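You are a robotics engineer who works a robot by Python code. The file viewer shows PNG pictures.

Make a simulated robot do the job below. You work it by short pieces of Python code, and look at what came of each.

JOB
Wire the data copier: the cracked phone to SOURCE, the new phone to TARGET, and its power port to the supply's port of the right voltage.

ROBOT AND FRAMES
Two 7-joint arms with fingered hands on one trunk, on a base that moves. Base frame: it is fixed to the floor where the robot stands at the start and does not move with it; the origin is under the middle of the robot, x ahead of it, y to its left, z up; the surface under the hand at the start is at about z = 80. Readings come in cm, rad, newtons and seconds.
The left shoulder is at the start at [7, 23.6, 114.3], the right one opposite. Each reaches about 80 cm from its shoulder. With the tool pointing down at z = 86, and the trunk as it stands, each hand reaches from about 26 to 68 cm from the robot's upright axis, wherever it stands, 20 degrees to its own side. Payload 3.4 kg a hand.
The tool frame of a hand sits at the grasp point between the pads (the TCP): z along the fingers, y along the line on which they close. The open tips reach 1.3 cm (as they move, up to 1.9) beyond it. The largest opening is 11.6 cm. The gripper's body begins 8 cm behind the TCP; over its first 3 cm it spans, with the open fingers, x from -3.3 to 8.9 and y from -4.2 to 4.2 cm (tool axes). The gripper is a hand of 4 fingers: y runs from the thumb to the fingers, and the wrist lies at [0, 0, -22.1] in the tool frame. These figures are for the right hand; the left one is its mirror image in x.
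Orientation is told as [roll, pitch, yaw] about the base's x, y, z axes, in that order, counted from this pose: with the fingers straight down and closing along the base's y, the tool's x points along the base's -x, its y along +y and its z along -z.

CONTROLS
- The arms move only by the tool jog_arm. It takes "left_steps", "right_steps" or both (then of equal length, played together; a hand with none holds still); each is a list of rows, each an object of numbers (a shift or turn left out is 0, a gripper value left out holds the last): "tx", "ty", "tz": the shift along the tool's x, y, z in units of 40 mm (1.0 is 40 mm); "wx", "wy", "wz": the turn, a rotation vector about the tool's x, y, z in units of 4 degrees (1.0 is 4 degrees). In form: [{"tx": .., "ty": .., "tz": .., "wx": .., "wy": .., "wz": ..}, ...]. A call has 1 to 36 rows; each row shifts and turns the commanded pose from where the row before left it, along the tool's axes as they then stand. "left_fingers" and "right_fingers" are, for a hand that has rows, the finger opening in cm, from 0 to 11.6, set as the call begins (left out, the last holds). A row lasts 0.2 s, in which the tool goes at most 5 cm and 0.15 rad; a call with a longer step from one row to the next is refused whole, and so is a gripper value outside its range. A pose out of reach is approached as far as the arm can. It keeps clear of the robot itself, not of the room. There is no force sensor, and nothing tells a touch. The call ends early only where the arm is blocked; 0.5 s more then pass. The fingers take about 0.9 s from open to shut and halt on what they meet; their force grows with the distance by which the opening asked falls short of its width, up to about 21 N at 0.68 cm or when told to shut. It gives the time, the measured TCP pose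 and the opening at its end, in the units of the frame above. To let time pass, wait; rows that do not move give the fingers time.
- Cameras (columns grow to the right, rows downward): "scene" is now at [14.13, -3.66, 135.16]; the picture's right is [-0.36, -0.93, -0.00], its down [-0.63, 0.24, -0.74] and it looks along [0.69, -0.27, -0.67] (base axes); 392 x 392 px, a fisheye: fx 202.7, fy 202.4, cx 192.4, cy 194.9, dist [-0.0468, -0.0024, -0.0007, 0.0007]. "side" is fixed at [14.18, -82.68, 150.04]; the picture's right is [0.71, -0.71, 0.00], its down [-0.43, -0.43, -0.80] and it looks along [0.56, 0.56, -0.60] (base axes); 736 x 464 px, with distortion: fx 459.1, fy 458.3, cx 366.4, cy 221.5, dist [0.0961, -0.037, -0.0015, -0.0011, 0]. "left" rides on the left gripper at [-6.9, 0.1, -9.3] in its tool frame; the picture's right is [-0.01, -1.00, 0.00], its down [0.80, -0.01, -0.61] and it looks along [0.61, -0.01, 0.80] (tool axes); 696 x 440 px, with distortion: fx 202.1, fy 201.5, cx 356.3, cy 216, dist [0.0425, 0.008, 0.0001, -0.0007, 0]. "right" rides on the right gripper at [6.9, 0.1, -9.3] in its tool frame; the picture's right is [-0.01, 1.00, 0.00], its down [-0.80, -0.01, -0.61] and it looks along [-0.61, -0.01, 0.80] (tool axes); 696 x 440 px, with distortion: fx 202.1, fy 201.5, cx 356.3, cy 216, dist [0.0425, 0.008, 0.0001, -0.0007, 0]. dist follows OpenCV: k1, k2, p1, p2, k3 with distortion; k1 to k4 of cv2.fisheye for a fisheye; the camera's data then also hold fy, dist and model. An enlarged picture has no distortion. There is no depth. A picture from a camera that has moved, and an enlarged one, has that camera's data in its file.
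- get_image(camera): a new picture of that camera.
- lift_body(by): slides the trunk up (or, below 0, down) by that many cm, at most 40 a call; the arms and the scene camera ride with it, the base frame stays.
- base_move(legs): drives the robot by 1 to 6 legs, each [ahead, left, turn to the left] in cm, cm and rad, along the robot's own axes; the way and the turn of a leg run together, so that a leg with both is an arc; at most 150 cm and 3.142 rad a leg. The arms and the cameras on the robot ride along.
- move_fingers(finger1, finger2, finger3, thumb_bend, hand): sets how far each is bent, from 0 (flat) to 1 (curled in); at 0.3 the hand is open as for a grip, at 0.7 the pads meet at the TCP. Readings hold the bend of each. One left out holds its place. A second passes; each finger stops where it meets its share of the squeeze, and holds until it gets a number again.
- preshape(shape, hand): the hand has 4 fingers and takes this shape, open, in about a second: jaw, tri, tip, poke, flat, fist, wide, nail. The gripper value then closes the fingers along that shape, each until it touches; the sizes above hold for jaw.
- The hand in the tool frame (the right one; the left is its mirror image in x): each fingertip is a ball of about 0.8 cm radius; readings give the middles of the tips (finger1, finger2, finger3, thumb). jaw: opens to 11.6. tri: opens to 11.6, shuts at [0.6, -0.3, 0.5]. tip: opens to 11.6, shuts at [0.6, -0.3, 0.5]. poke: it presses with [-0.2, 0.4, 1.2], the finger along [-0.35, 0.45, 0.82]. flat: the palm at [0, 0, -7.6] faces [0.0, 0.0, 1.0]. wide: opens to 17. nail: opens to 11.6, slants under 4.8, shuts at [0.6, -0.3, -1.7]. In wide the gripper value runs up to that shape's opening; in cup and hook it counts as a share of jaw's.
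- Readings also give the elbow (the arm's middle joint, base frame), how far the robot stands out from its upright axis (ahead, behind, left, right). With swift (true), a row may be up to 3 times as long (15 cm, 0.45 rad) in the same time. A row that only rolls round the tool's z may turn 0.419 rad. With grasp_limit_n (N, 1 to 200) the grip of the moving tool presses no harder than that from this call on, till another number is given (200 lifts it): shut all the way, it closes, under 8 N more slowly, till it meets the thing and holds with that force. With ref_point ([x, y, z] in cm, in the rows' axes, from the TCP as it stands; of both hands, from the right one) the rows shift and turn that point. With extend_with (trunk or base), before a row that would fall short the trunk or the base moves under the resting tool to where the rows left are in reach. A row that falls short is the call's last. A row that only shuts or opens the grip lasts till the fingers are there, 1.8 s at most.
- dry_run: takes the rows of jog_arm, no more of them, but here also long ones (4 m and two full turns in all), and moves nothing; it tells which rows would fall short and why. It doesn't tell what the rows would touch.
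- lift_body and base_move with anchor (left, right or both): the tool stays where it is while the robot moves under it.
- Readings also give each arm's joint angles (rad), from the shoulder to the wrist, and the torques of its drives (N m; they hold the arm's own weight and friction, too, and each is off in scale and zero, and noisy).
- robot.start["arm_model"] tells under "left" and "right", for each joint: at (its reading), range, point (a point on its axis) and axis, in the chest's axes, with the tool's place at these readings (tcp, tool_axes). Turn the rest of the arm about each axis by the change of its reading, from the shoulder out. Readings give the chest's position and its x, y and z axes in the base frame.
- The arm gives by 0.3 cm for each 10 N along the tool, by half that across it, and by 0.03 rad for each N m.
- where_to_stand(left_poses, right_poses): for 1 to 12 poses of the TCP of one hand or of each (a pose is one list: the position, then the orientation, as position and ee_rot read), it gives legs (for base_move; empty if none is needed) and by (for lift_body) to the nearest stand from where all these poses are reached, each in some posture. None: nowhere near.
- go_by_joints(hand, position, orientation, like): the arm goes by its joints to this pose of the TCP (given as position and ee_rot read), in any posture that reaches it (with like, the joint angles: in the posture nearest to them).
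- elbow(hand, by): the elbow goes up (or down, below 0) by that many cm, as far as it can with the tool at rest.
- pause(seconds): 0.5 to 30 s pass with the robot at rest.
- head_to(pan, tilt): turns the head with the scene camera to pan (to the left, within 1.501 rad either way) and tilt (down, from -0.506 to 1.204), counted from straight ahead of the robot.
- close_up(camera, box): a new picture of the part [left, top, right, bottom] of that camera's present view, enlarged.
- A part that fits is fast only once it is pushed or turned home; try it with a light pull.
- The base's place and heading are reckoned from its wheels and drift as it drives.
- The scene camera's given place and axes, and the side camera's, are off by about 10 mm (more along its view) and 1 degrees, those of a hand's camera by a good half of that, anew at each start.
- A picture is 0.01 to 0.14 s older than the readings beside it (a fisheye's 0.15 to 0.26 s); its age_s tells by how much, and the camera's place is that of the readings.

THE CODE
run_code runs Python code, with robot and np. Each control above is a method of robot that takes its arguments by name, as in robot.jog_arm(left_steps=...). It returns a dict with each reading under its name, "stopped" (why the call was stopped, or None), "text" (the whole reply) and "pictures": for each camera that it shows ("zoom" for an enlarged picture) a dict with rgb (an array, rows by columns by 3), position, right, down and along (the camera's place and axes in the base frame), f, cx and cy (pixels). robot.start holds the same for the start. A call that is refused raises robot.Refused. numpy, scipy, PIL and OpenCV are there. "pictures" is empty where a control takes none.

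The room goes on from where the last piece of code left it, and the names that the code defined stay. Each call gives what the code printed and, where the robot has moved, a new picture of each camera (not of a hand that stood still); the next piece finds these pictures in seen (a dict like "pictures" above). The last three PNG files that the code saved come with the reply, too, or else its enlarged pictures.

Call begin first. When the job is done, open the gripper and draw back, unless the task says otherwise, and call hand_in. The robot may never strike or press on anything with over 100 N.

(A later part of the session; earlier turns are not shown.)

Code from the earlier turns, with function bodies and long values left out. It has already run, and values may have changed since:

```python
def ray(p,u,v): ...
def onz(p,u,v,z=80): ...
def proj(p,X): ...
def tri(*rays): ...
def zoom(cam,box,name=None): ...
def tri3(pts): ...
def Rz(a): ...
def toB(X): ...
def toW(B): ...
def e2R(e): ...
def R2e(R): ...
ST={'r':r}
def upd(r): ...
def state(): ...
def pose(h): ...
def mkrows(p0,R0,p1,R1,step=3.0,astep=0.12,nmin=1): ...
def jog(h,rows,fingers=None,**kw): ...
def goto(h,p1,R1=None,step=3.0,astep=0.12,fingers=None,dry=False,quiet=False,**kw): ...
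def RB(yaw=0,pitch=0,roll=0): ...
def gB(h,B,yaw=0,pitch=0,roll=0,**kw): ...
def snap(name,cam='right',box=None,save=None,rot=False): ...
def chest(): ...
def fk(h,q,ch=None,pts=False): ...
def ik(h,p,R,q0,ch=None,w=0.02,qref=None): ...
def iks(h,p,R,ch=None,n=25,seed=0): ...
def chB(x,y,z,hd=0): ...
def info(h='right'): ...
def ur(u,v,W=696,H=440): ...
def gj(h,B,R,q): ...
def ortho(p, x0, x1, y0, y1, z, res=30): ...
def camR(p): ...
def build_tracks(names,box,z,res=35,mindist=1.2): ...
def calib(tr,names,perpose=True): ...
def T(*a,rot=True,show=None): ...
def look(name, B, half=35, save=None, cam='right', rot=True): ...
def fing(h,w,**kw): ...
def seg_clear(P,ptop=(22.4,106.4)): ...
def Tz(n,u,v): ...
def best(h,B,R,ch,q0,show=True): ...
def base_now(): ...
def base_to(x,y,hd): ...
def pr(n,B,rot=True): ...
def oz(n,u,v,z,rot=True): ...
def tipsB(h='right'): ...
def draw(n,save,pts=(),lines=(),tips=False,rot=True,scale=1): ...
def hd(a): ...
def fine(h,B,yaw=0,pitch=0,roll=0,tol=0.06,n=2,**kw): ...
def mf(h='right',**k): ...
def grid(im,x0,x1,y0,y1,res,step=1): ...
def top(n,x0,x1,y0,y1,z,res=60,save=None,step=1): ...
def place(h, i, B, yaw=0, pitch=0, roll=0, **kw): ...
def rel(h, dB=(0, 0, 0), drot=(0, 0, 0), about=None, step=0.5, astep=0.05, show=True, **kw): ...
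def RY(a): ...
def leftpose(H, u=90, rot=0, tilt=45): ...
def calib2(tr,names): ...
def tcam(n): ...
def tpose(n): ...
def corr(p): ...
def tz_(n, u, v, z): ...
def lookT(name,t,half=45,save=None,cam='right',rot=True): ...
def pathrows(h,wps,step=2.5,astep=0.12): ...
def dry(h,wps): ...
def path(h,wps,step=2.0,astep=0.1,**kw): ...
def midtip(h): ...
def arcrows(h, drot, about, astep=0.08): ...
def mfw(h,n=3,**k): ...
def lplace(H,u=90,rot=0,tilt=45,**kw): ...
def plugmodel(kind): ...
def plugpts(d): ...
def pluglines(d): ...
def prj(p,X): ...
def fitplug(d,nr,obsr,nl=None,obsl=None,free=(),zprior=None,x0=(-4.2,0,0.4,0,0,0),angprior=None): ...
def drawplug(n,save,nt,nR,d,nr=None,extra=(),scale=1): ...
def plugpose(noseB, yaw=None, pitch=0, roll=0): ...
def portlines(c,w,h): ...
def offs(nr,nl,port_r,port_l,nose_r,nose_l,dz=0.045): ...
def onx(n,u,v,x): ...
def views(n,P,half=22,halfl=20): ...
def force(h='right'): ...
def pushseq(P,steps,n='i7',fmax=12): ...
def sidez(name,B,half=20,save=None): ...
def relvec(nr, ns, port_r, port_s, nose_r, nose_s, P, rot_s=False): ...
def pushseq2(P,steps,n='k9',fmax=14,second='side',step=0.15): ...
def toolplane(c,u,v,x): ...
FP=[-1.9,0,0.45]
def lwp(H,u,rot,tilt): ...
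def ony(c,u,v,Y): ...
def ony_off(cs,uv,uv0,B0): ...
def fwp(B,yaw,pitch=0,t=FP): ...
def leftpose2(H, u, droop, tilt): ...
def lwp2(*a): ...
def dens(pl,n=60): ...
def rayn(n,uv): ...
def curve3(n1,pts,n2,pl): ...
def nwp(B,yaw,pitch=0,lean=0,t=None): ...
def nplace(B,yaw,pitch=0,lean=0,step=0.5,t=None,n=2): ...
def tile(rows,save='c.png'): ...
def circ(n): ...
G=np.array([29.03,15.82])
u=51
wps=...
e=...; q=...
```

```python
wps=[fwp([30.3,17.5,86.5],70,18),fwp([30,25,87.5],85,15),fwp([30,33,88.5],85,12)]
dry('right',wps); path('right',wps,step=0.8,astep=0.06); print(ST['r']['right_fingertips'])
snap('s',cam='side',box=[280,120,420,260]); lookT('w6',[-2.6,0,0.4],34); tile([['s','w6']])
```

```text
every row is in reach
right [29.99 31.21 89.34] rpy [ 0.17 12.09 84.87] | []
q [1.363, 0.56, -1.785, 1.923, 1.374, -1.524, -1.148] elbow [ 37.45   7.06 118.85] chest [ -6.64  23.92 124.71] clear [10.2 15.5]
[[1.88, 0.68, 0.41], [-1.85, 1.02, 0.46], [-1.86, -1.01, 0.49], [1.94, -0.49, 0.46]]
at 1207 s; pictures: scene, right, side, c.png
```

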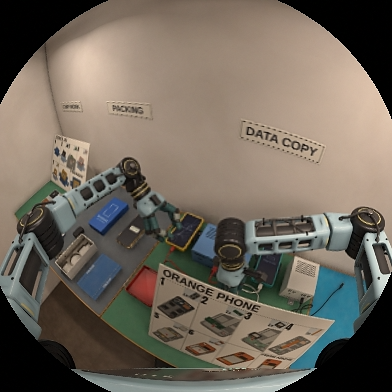

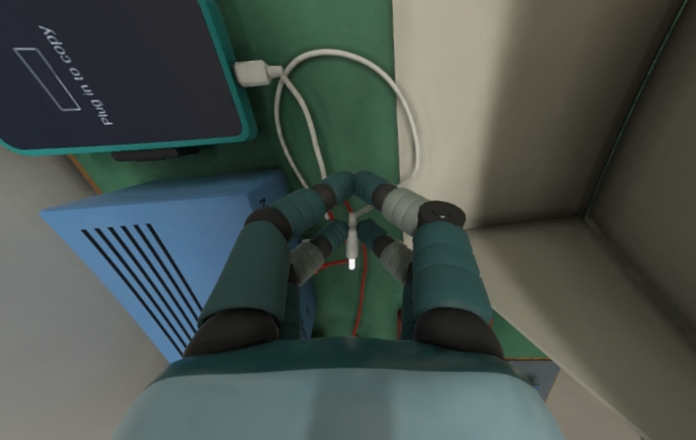

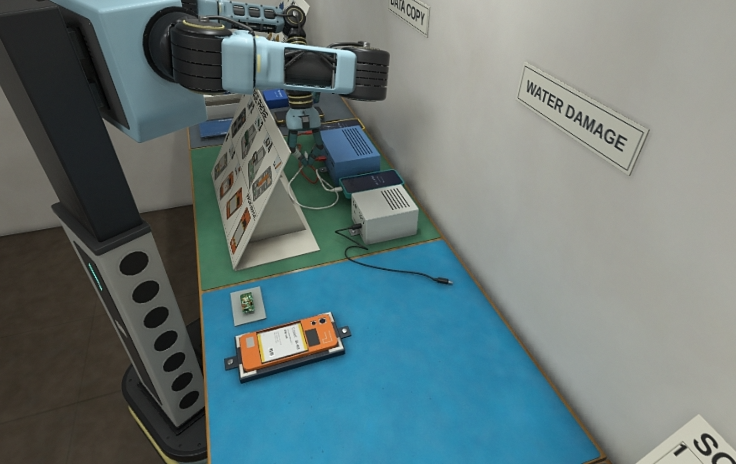

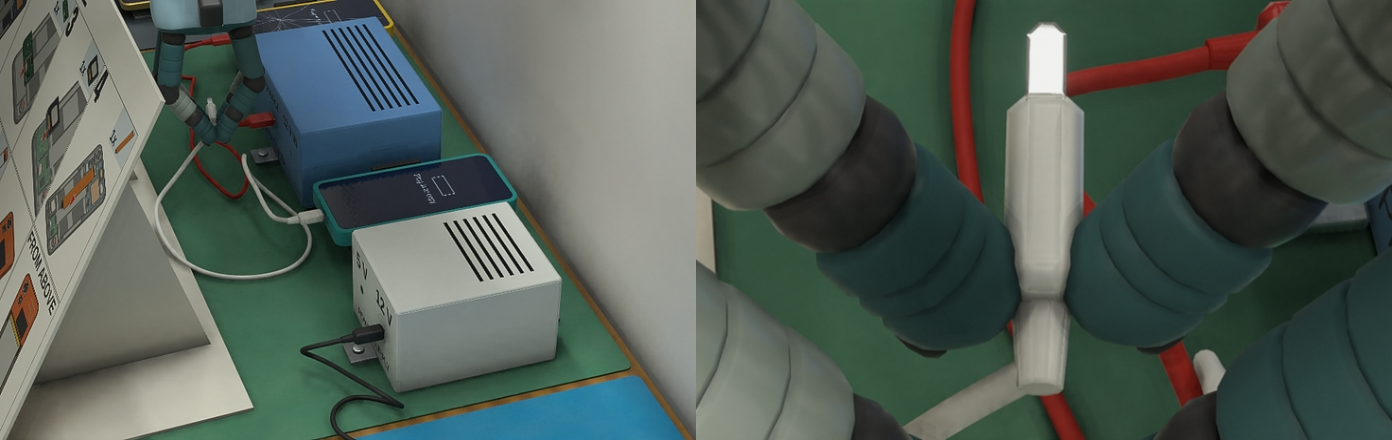

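```python
path('right',[fwp([31,39,91],85,10),fwp([34,43,94],85,8)],step=0.8,astep=0.06); print(ST['r']['right_fingertips'])
lplace([34.6,49.5,94.8],85,0,41,step=1); info('left')
lookT('w5',[-3.2,0,0.0],30); look('l1',midtip('right')+[0.1,1.5,0],24,cam='left')
snap('s',cam='side',box=[280,100,420,240])
tile([['w5','l1'],['s','s']]); print(midtip('right'))
```

```text
right [33.91 41.21 94.68] rpy [ 0.    7.96 85.04] | []
q [1.443, 0.318, -1.662, 1.567, 1.485, -1.574, -1.293] elbow [ 37.08  14.23 121.05] chest [ -6.63  23.95 124.71] clear [16.7 16.6]
[[1.88, 0.68, 0.41], [-1.85, 1.02, 0.46], [-1.86, -1.01, 0.49], [1.94, -0.49, 0.46]]
left mid [34.6  49.4  94.74]
q [1.264, 0.41, -1.497, 1.049, -1.063, 1.393, -0.075] elbow [  6.13  66.89 116.76] chest [ -6.64  23.95 124.71] clear [18.9 25.6]
[34.06 43.02 93.98]
at 1213 s; pictures: scene, right, left, side, c.png
```

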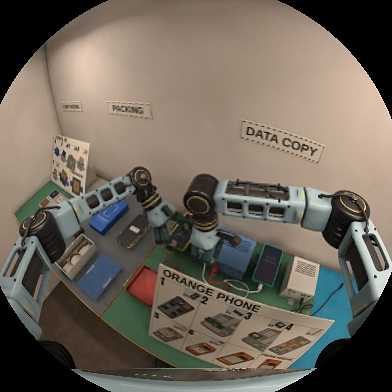

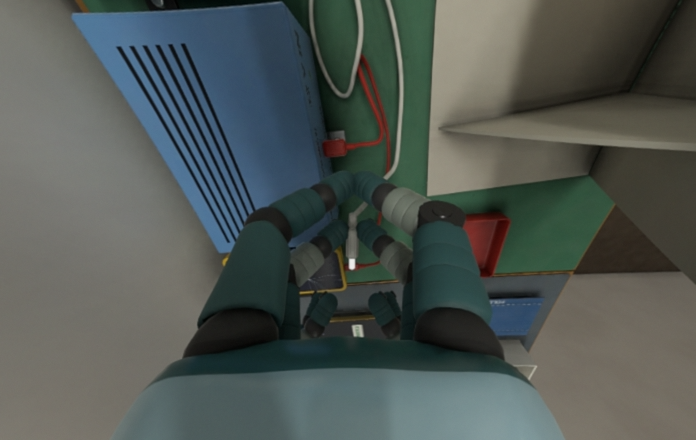

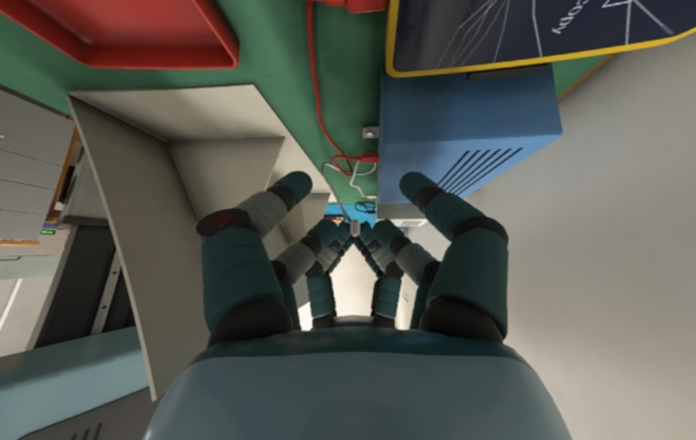

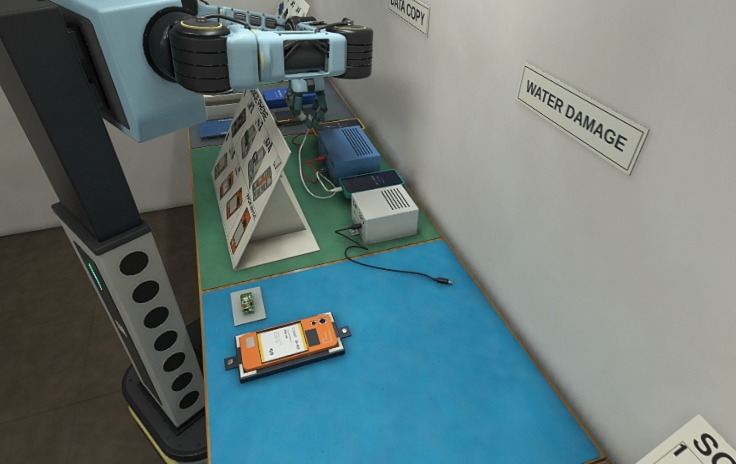

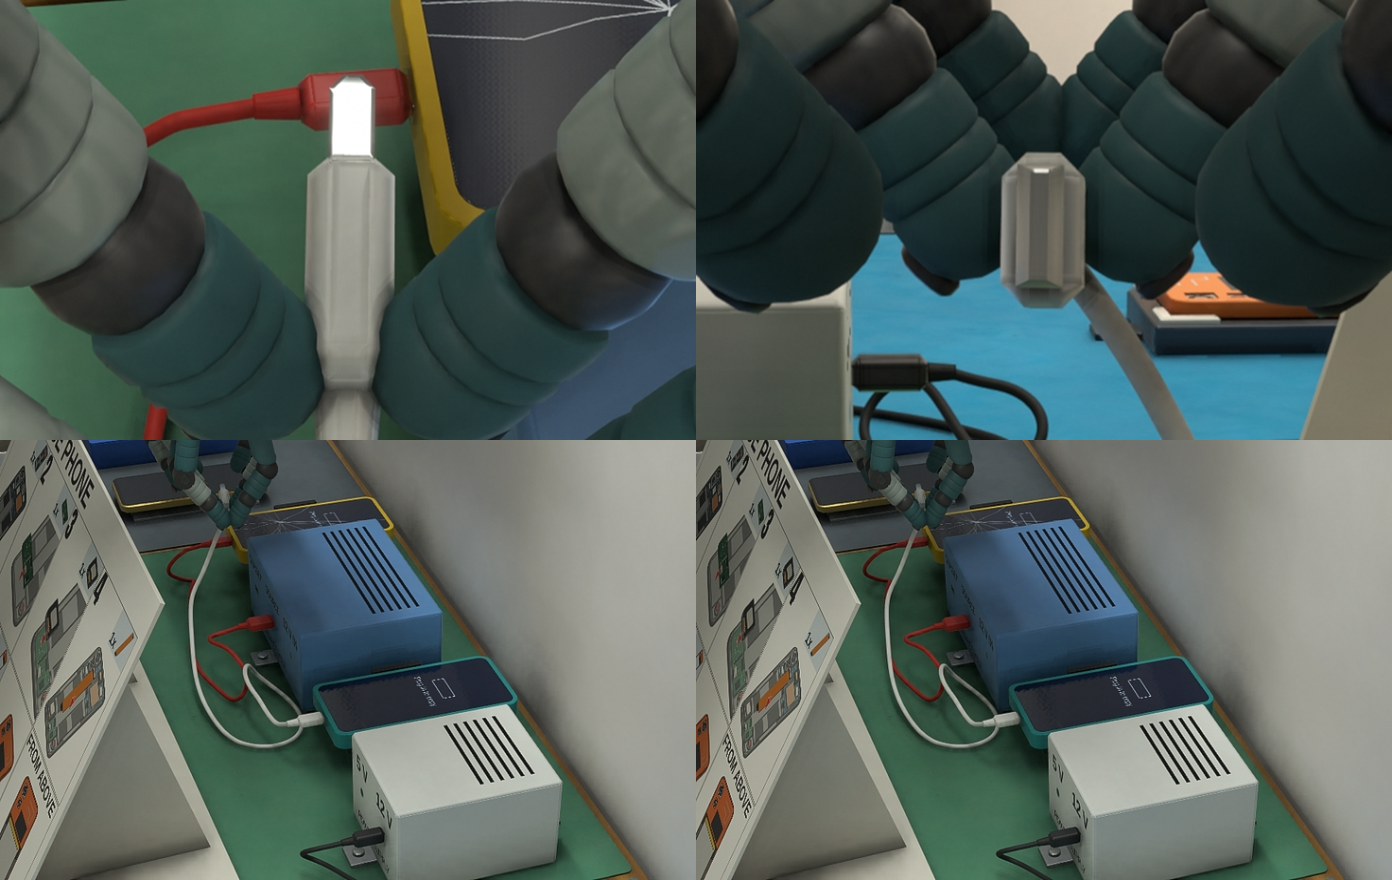

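```python
a=T(('w5',352,78),('l1',346,173),show='nose top'); b=T(('w5',352,165),('l1',347,154),show='body top front')
ax=hd(85)*np.cos(0.2)+np.array([0,0,np.sin(0.2)]); upw=np.cross(hd(-5),ax); print(ax,upw)
b=b+[0,-0.1,0.13]
H=b-0.78*upw-0.05*ax; print('H',H,'from right ball',(H-midtip('right'))@ax,(H-midtip('right'))@upw)
tgt=H-0.1*upw
lplace(tgt+1.5*ax,85,0,41,step=0.6)
lookT('w5',[-3.2,0,0.0],36); lookT('l1',[1.9,0,0.45],32,cam='left')
lplace(tgt+0.45*ax,85,0,41,step=0.25)
lookT('w6',[-3.2,0,0.0],36); lookT('l2',[1.9,0,0.45],32,cam='left')
tile([['w5','l1'],[circ('w6'),'l2']]); print(tipsB('left')[1:3],tipsB('right')[1:3])
```

```text
nose top [34.35 45.9  94.63] [0.04 0.04]
body top front [34.22 44.72 94.69] [0.03 0.03]
[0.09 0.98 0.2 ] [-0.02 -0.2   0.98]
H [34.23 44.73 94.04] from right ball 1.6967198572726168 -0.28252750565452633
left mid [34.31 46.21 94.29]
left mid [34.25 45.28 94.  ]
[[32.27 45.48 93.98]
 [36.22 45.09 94.01]] [[33.06 43.08 94.  ]
 [35.08 42.91 93.97]]
at 1218 s; pictures: scene, left, side, c.png
```

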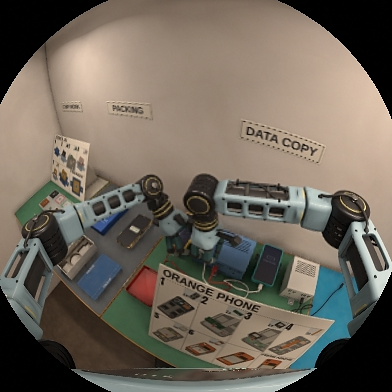

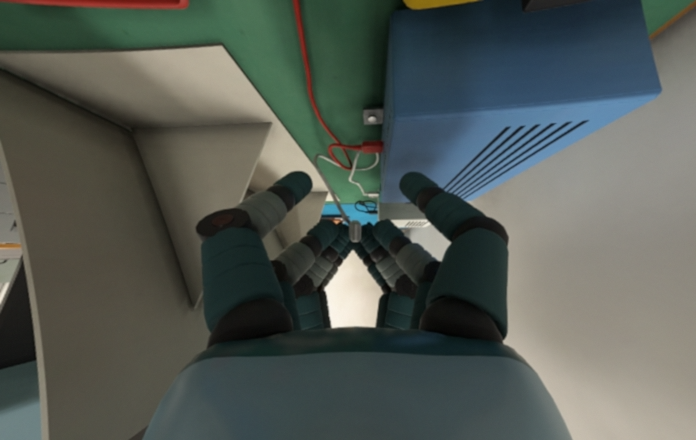

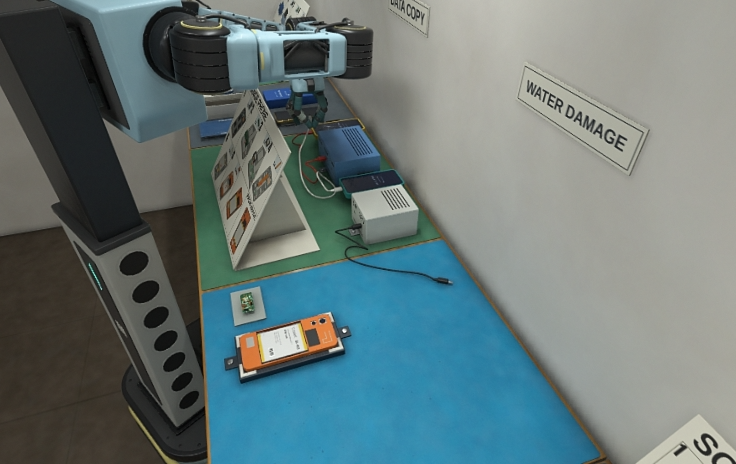

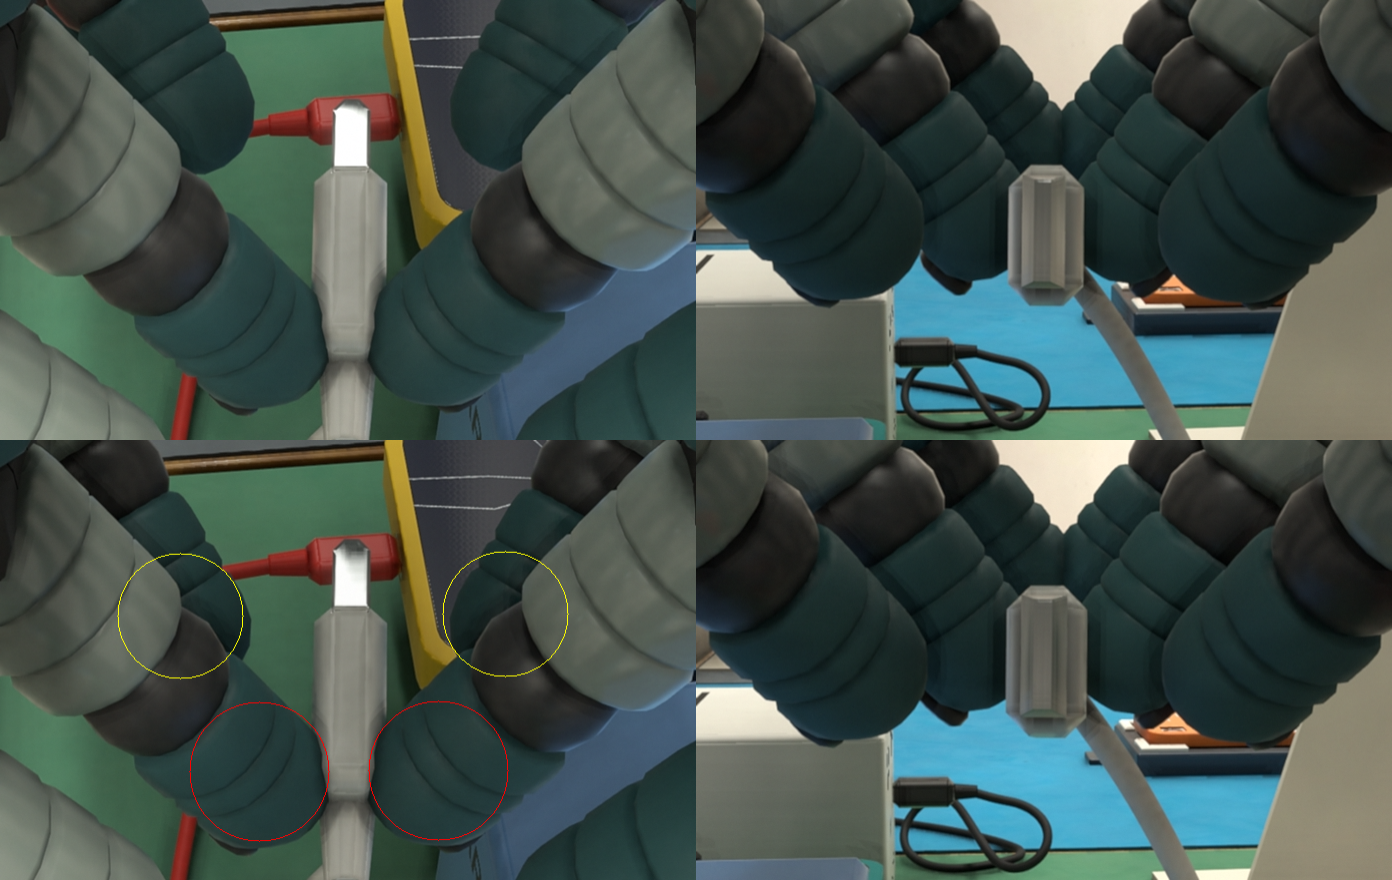

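```python
m0=midtip('left'); t1=m0-0.6*ax-0.03*upw
rel('left',t1-m0,step=0.15); print(midtip('left')-t1)
if np.linalg.norm(midtip('left')-t1)>0.1: rel('left',t1-midtip('left'),step=0.1); print(midtip('left')-t1)
print((midtip('left')-midtip('right'))@ax,(midtip('left')-midtip('right'))@upw)
mfw('left',finger2=0.66,finger3=0.66)
lookT('w5',[-3.2,0,0.0],30); lookT('l1',[1.9,0,0.45],32,cam='left')
tile([[circ('w5'),'l1']]); print(ST['r']['right_fingertips'])
```

```text
left [34.4  46.32 92.98] rpy [-0.29 40.97 84.93] w 5.33
[ 0.02 -0.14 -0.01]
left [34.45 46.51 92.94] rpy [-0.23 40.97 84.93] w 5.33
[ 0.07  0.06 -0.05]
1.7004651230865724 -0.5351298439598888
[0.52, 0.66, 0.66, 0.52] [[-1.97, 3.41, 0.54], [1.88, 1.45, 0.46], [1.78, -1.49, 0.48], [-1.9, -3.41, 0.5]]
[[1.88, 0.68, 0.41], [-1.85, 1.02, 0.46], [-1.86, -1.01, 0.49], [1.94, -0.49, 0.46]]
at 1222 s; pictures: scene, left, side, c.png
```

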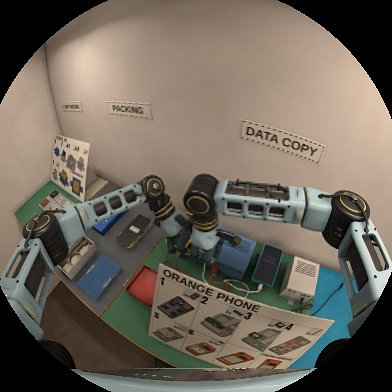

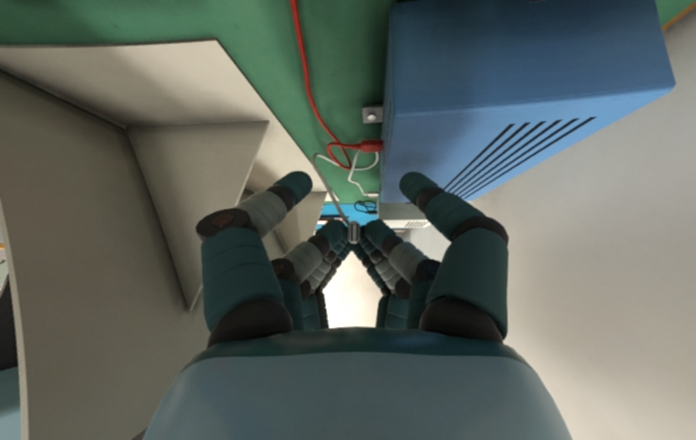

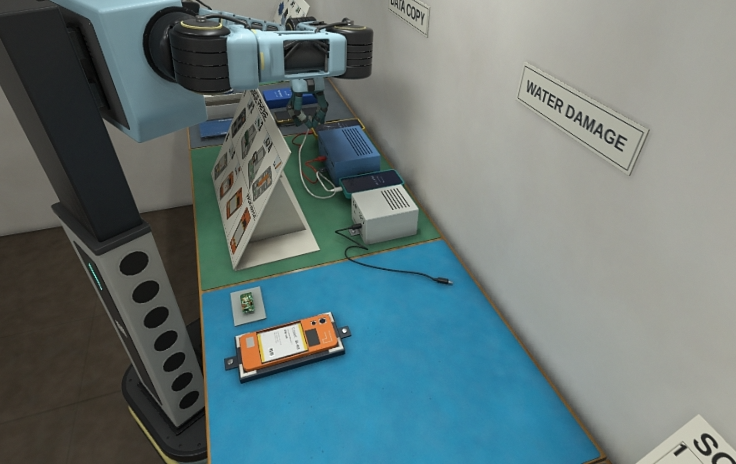

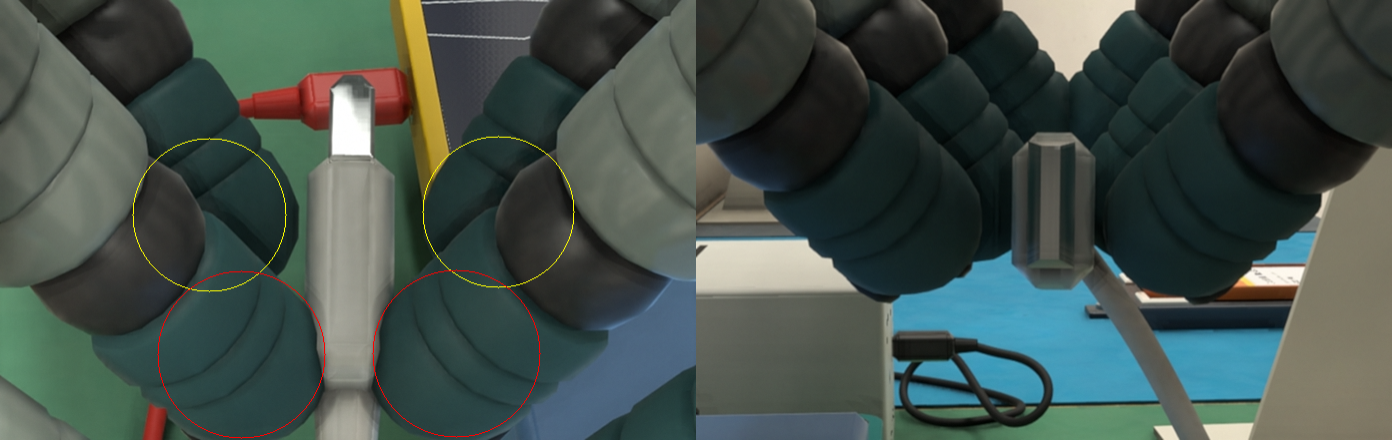

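```python
mfw('left',finger2=0.76,finger3=0.76)
lookT('w5',[-3.2,0,0.0],30); lookT('l1',[1.9,0,0.45],32,cam='left'); print(ST['r']['right_fingertips'])
fing('right',2.2); print(ST['r']['left_fingertips'])
lookT('w6',[-3.2,0,0.0],30); lookT('l2',[1.9,0,0.45],32,cam='left')
tile([['w5','l1'],['w6','l2']])
```

```text
[0.52, 0.69, 0.7, 0.52] [[-1.97, 3.41, 0.54], [1.92, 1.07, 0.27], [1.82, -0.85, 0.28], [-1.9, -3.41, 0.5]]
[[1.88, 0.68, 0.41], [-1.85, 1.02, 0.46], [-1.86, -1.01, 0.49], [1.94, -0.49, 0.46]]
tip w 2.14 bend [0.63, 0.62, 0.62, 0.63] tips [[1.86, 1.83, 0.53], [-1.93, 1.98, 0.51], [-1.87, -2.0, 0.5], [1.99, -1.94, 0.47]]
[[-1.97, 3.41, 0.54], [1.92, 1.07, 0.27], [1.82, -0.85, 0.28], [-1.9, -3.41, 0.5]]
at 1224 s; pictures: scene, right, side, c.png
```

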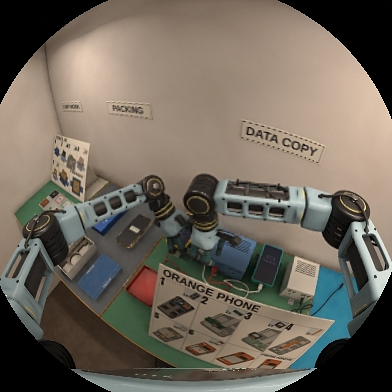

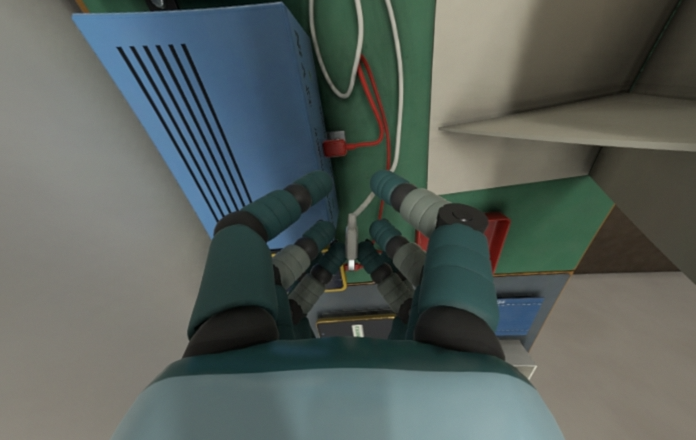

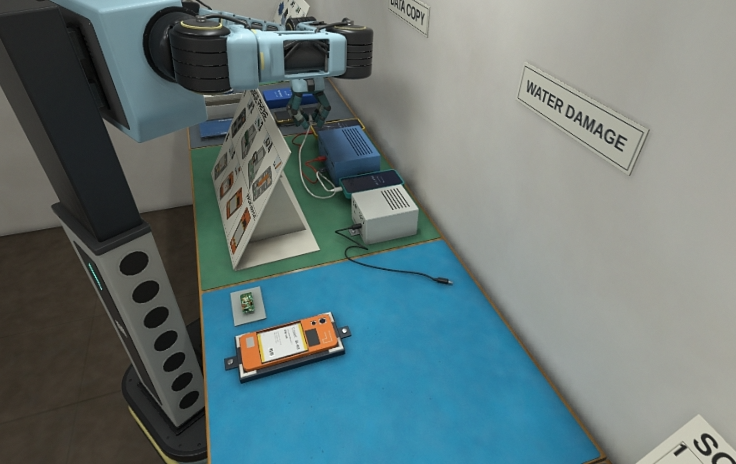

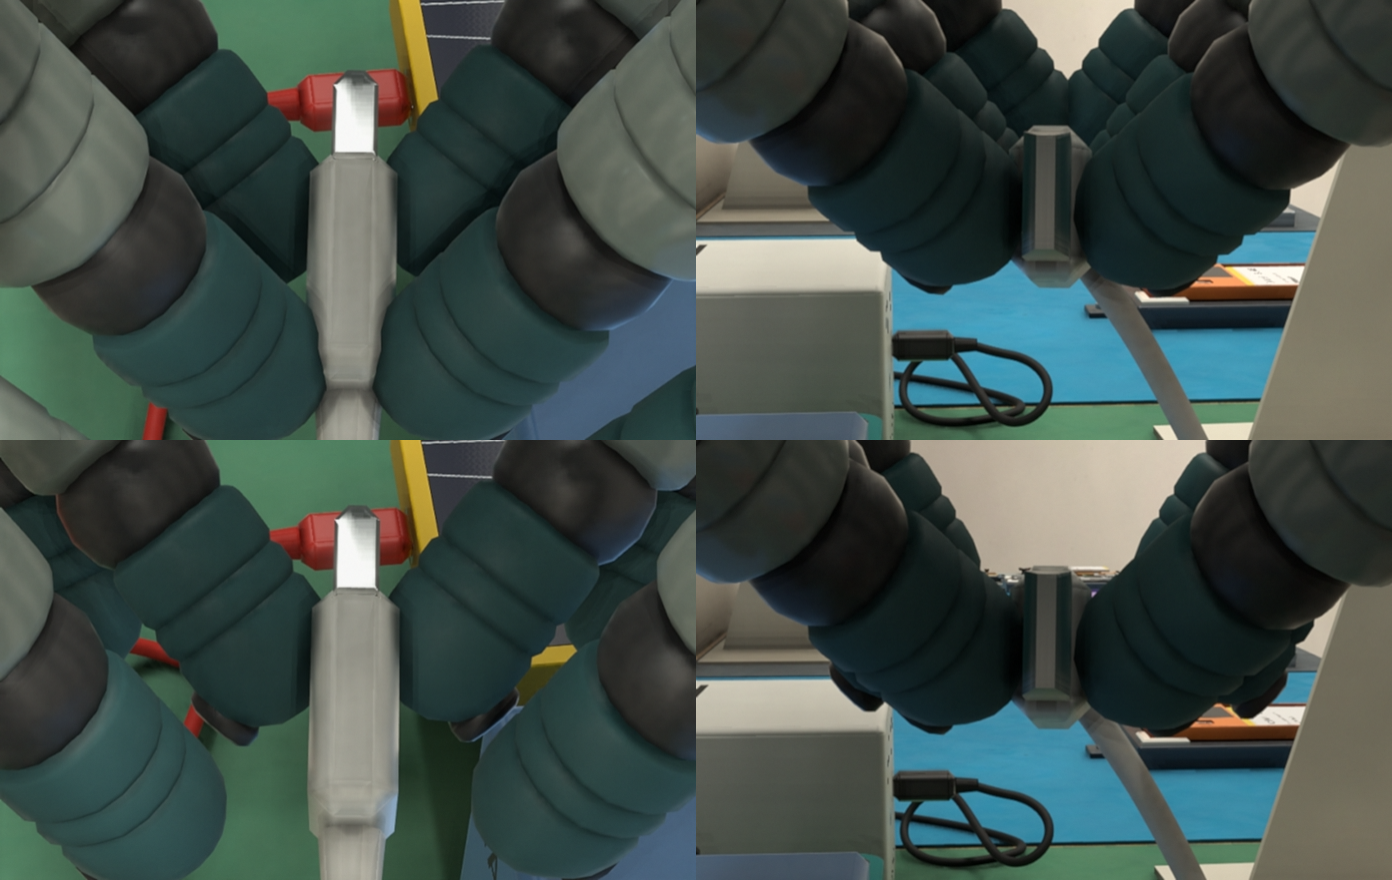

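```python
rel('right',[0,-2,2.0],step=0.6); path('right',[fwp([36.5,36,99],85,0)],step=1.5)
wps=[lwp([35,45,96],85,-10,48),lwp([36.5,45.3,96.5],85,-35,53),lwp([38,45.5,96.5],85,-62,55),lwp([38,45.5,96.5],85,-90,55)]
q=ST['r']['left_joint angles']
for w in wps:
    q,e=ik('left',toW(w[0]),w[1],q); PP=fk('left',q,pts=True)[2]; print(np.round(q,2),round(e,2),seg_clear(PP),toB(PP[3]))
dry('left',wps)
path('left',wps,step=0.8,astep=0.05); print(midtip('left'),ST['r']['left_fingertips'])
fing('right',2.4,grasp_limit_n=9)
path('right',[fwp([37.6,39.5,97.7],85)],step=1)
look('w5',midtip('left')+[0,-1,0],30); lookT('l1',[1.9,0,0.45],28,cam='left'); tile([['w5','l1']])
top('w5',35.5,40.5,41,47,97.0,res=90,save='b.png')
```

```text
right [33.84 39.31 96.71] rpy [-0.17  7.91 84.98] w 2.17
right [36.42 34.05 99.36] rpy [ 0.    0.29 85.04] | []
q [1.487, 0.705, -1.573, 1.925, 1.491, -1.545, -1.333] elbow [ 37.62   3.77 122.64] chest [ -6.64  23.93 124.73] clear [21.4 17.5]
[ 1.18  0.45 -1.42  1.19 -1.03  1.24 -0.15] 0.0 [16.9 26. ] [  4.58  67.71 115.09]
[ 1.    0.52 -1.26  1.26 -0.98  1.06 -0.58] 0.0 [17.2 27.5] [  1.46  68.28 111.89]
[ 0.8   0.48 -1.05  1.2  -0.89  1.   -1.16] 0.0 [17.3 26.9] [ -0.17  66.39 108.01]
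[ 0.63  0.37 -0.83  1.08 -0.78  1.1  -1.79] 0.0 [17.6 25.6] [ -0.91  63.06 104.53]
every row is in reach
left [39.28 46.64 96.57] rpy [-90.13   0.06  30.5 ] | []
q [0.623, 0.396, -0.85, 1.121, -0.744, 1.066, -1.792] elbow [ -1.62  63.22 104.17] chest [ -6.67  23.93 124.69] clear [17.8 26.4]
[37.81 45.45 96.46] [[-1.97, 3.41, 0.54], [1.92, 1.07, 0.27], [1.82, -0.85, 0.28], [-1.9, -3.41, 0.5]]
tip w 2.27 bend [0.62, 0.62, 0.62, 0.62] tips [[1.92, 1.95, 0.44], [-1.93, 1.98, 0.51], [-1.87, -2.0, 0.5], [1.92, -2.01, 0.5]]
right [37.6  37.66 98.2 ] rpy [ 0.11  0.29 85.04] | []
q [1.484, 0.572, -1.597, 1.758, 1.485, -1.517, -1.368] elbow [ 37.75   7.47 122.66] chest [ -6.74  23.97 124.73] clear [21.4 17.4]
at 1236 s; pictures: scene, right, left, side, c.png, b.png
```

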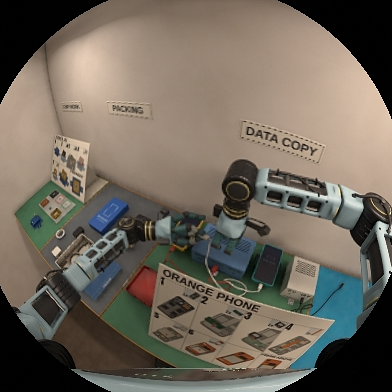

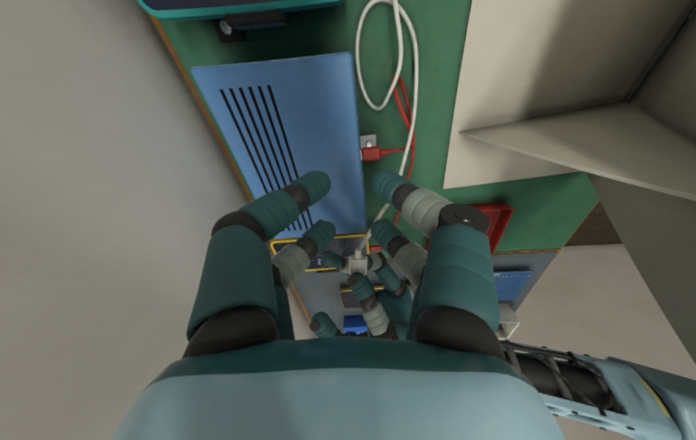

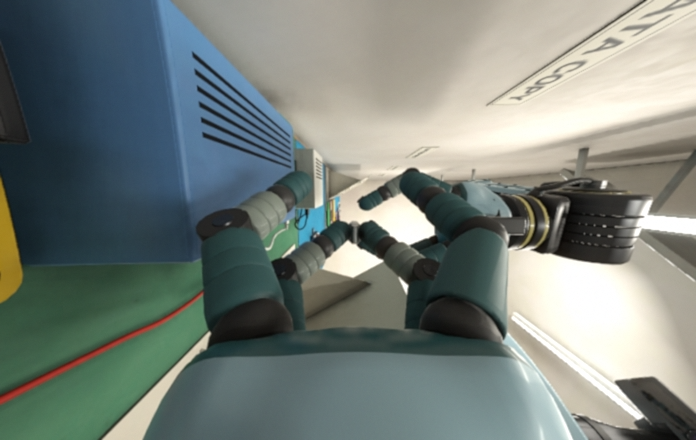

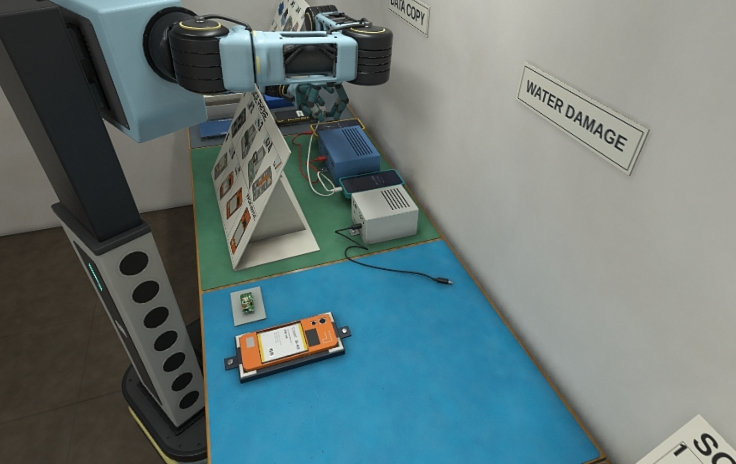

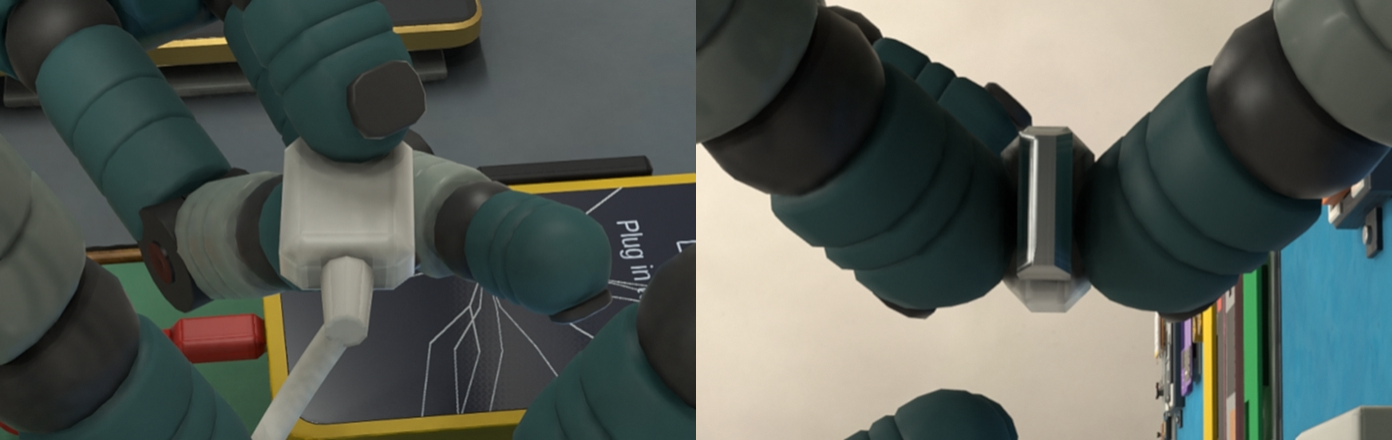

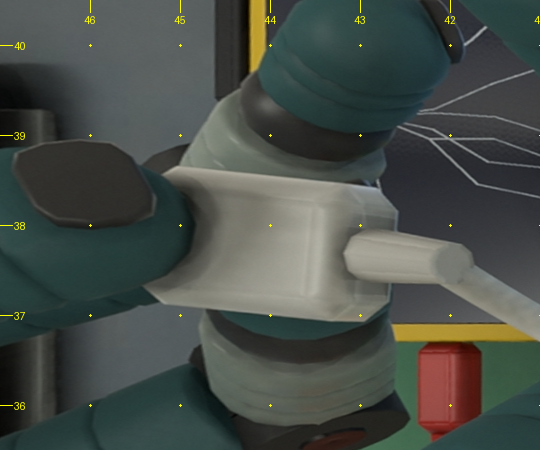

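```python
G=np.array([37.75,43.95,96.45]); u=84.5
place('right',FP,G-1.0*hd(u),u,0,step=0.5,n=1)
place('right',FP,G,u,0,step=0.2)
lookT('w6',[-2.3,0,0.4],28); lookT('l2',[1.9,0,0.45],36,cam='left')
tile([['w6','l2']]); print(tipsB('left')[1:3],tipsB('right')[1:3])
```

```text
right at [37.64 41.08 97.09] err [0.17 0.01 0.19] ang [ 0.4  -0.04  0.02] None
right at [37.44 42.1  97.09] err [-0.13  0.04  0.19] ang [ 0.31 -0.32  0.02] None
[[37.76 45.46 95.5 ]
 [37.85 45.5  97.42]] [[35.66 44.21 96.58]
 [39.61 43.77 96.61]]
at 1242 s; pictures: scene, right, side, c.png
```

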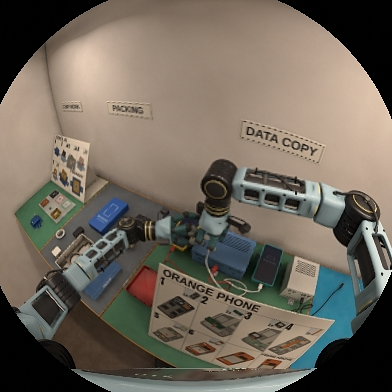

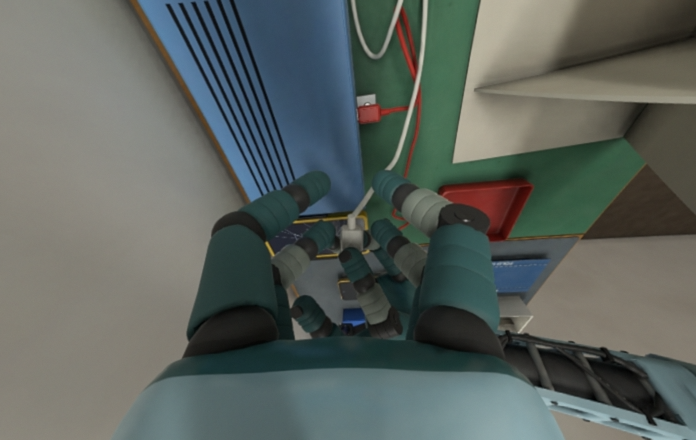

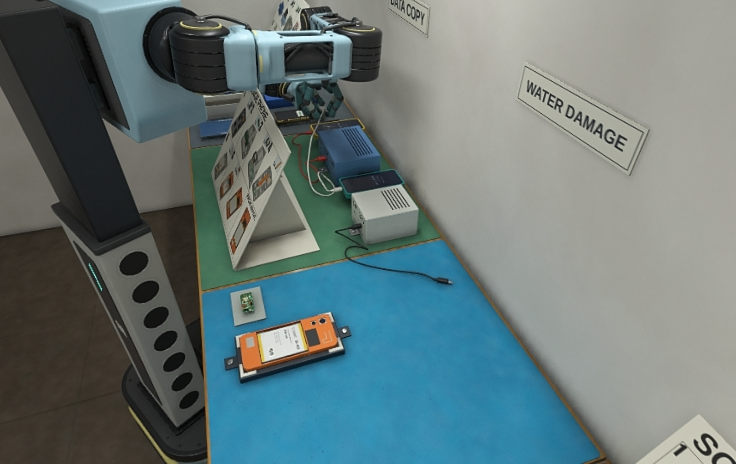

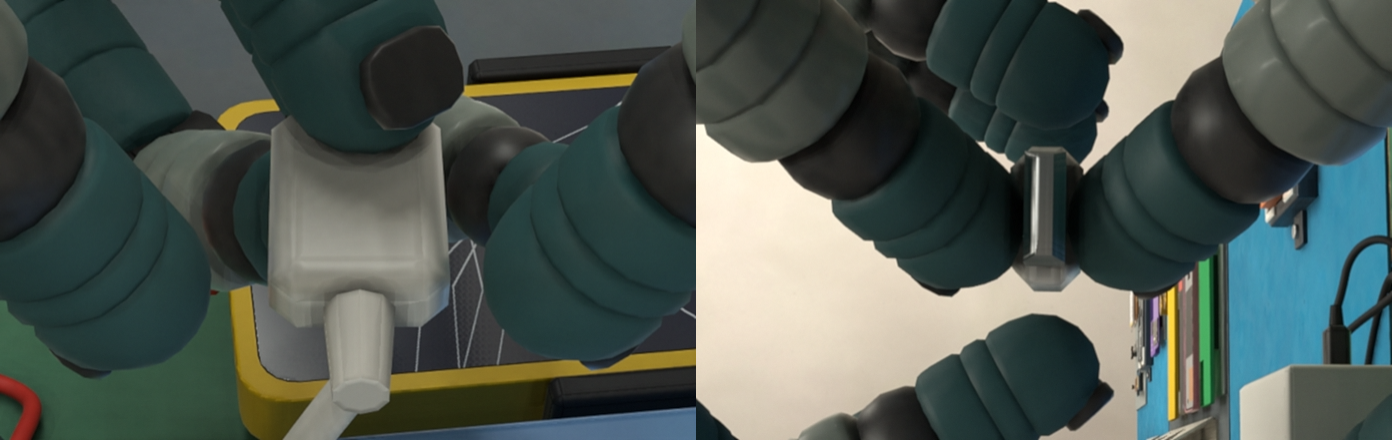

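```python
rel('right',0.09*hd(u-90)+[0,0,-0.1],step=0.1); print(tipsB('right')[1:3])
fing('right',0,grasp_limit_n=9)
lookT('w5',[-2.3,0,0.4],28); lookT('l1',[1.9,0,0.45],36,cam='left')
mfw('left',finger2=0.58,finger3=0.58); print(ST['r']['right_fingertips'])
lookT('w6',[-2.8,0,0.4],28); lookT('l2',[1.9,0,0.45],36,cam='left')
tile([['w5','l1'],['w6','l2']])
```

```text
right [37.48 41.95 96.92] rpy [-0.17 -0.29 84.52] w 2.32
[[35.7  44.06 96.41]
 [39.65 43.62 96.44]]
tip w 0.31 bend [0.71, 0.66, 0.66, 0.72] tips [[1.86, 0.56, 0.39], [-1.86, 1.31, 0.51], [-1.92, -1.37, 0.53], [1.85, -0.44, 0.38]]
[0.52, 0.57, 0.57, 0.52] [[-1.97, 3.41, 0.54], [1.99, 2.62, 0.41], [1.93, -2.69, 0.48], [-1.9, -3.41, 0.5]]
[[1.86, 0.56, 0.39], [-1.86, 1.31, 0.51], [-1.92, -1.37, 0.53], [1.85, -0.44, 0.38]]
at 1246 s; pictures: scene, right, side, c.png
```

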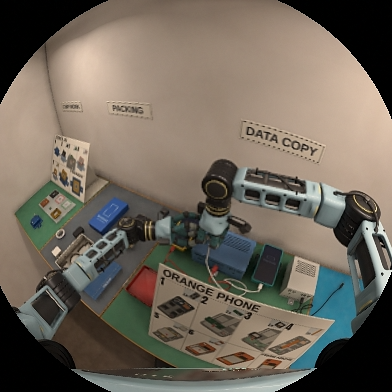

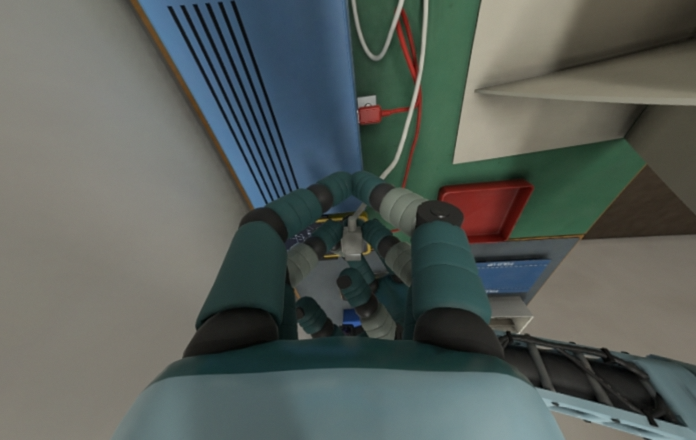

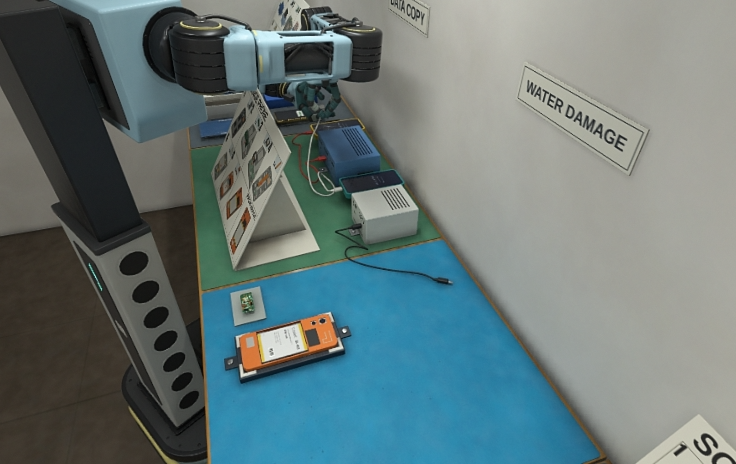

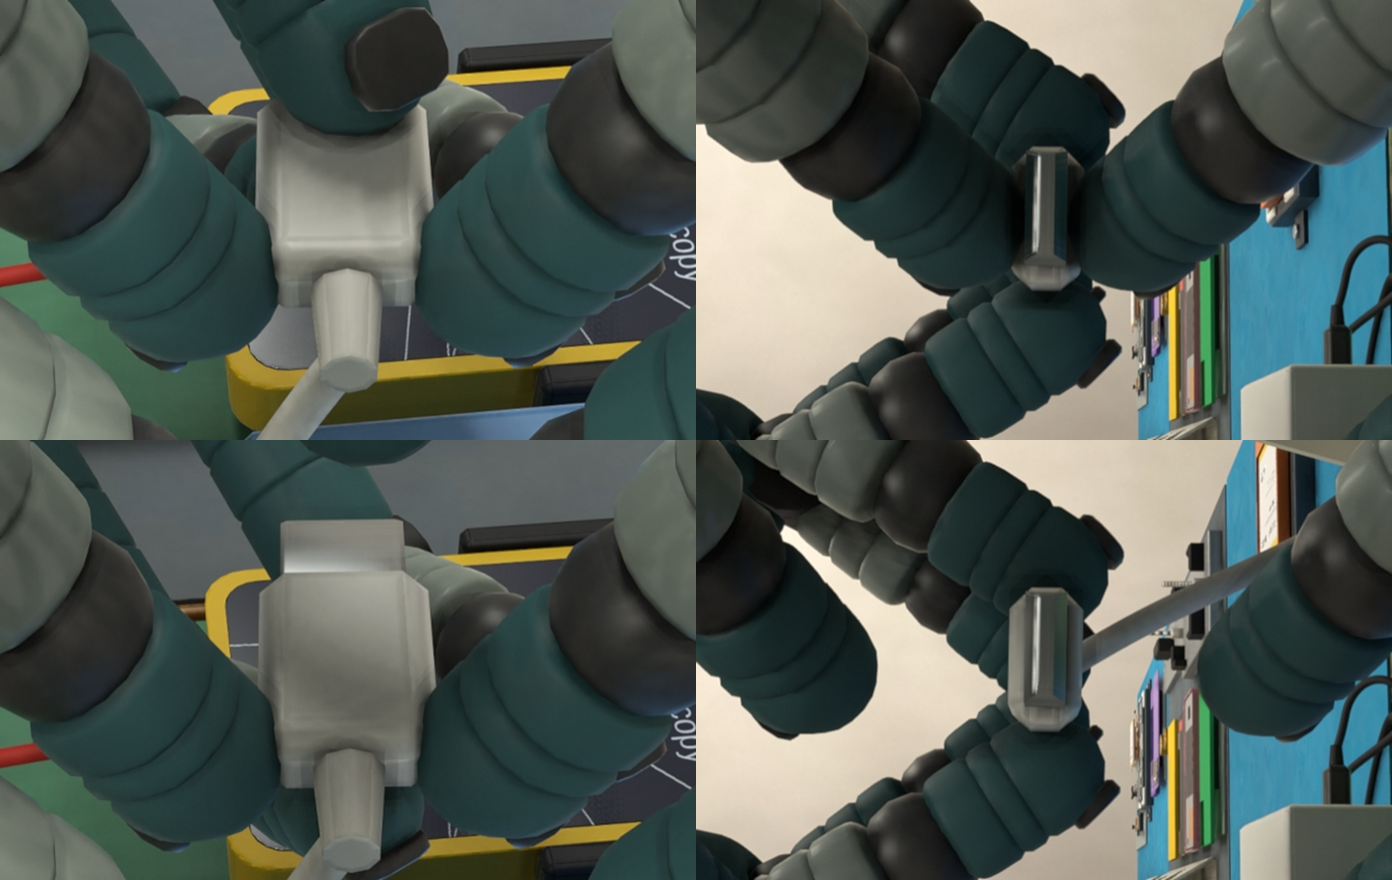

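```python
rel('left',[-0.3,5,0],step=0.8)
path('left',[lwp([36,56,96],85,-90,40),lwp([32,59,94.5],85,-90,30)],step=1.5,astep=0.06); mfw('left',finger1=0.38,finger2=0.38,finger3=0.38,thumb_bend=0.38)
path('right',[fwp([37.5,44,96],55),fwp([36.5,44.5,94.5],20),fwp([35.5,45,93],0)],step=0.8,astep=0.06)
print(ST['r']['right_fingertips'])
p,R=pose('right'); c=toB(p+R@[-3.4,0,0.4])
lookT('f1',[-3.3,0,0.2],23); look('f2',c,14,cam='left')
tile([['f1','f2']])
snap('s',cam='side',box=[280,100,420,240],save='b.png')
```

```text
left [39.06 51.92 96.63] rpy [-90.13   0.06  30.5 ] w 5.33
left [32.85 60.95 94.47] rpy [-90.01   0.4   54.67] | []
q [0.255, 0.726, -0.583, 1.415, -0.559, 0.829, -1.916] elbow [-13.49  66.44 104.29] chest [ -6.81  24.   124.76] clear [27.7 35.3]
[0.38, 0.38, 0.38, 0.38] [[-1.91, 5.47, 0.46], [1.88, 5.37, 0.54], [1.89, -5.42, 0.41], [-1.87, -5.47, 0.48]]
right [33.67 45.22 93.31] rpy [ 0.11 -0.06 -0.04] | []
q [1.372, 0.284, -1.607, 1.527, 1.381, -1.468, 0.185] elbow [ 36.05  14.47 119.06] chest [ -6.7   23.96 124.53] clear [15.7 15.4]
[[1.86, 0.56, 0.39], [-1.86, 1.31, 0.51], [-1.92, -1.37, 0.53], [1.85, -0.44, 0.38]]
at 1259 s; pictures: scene, right, left, side, c.png, b.png
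```

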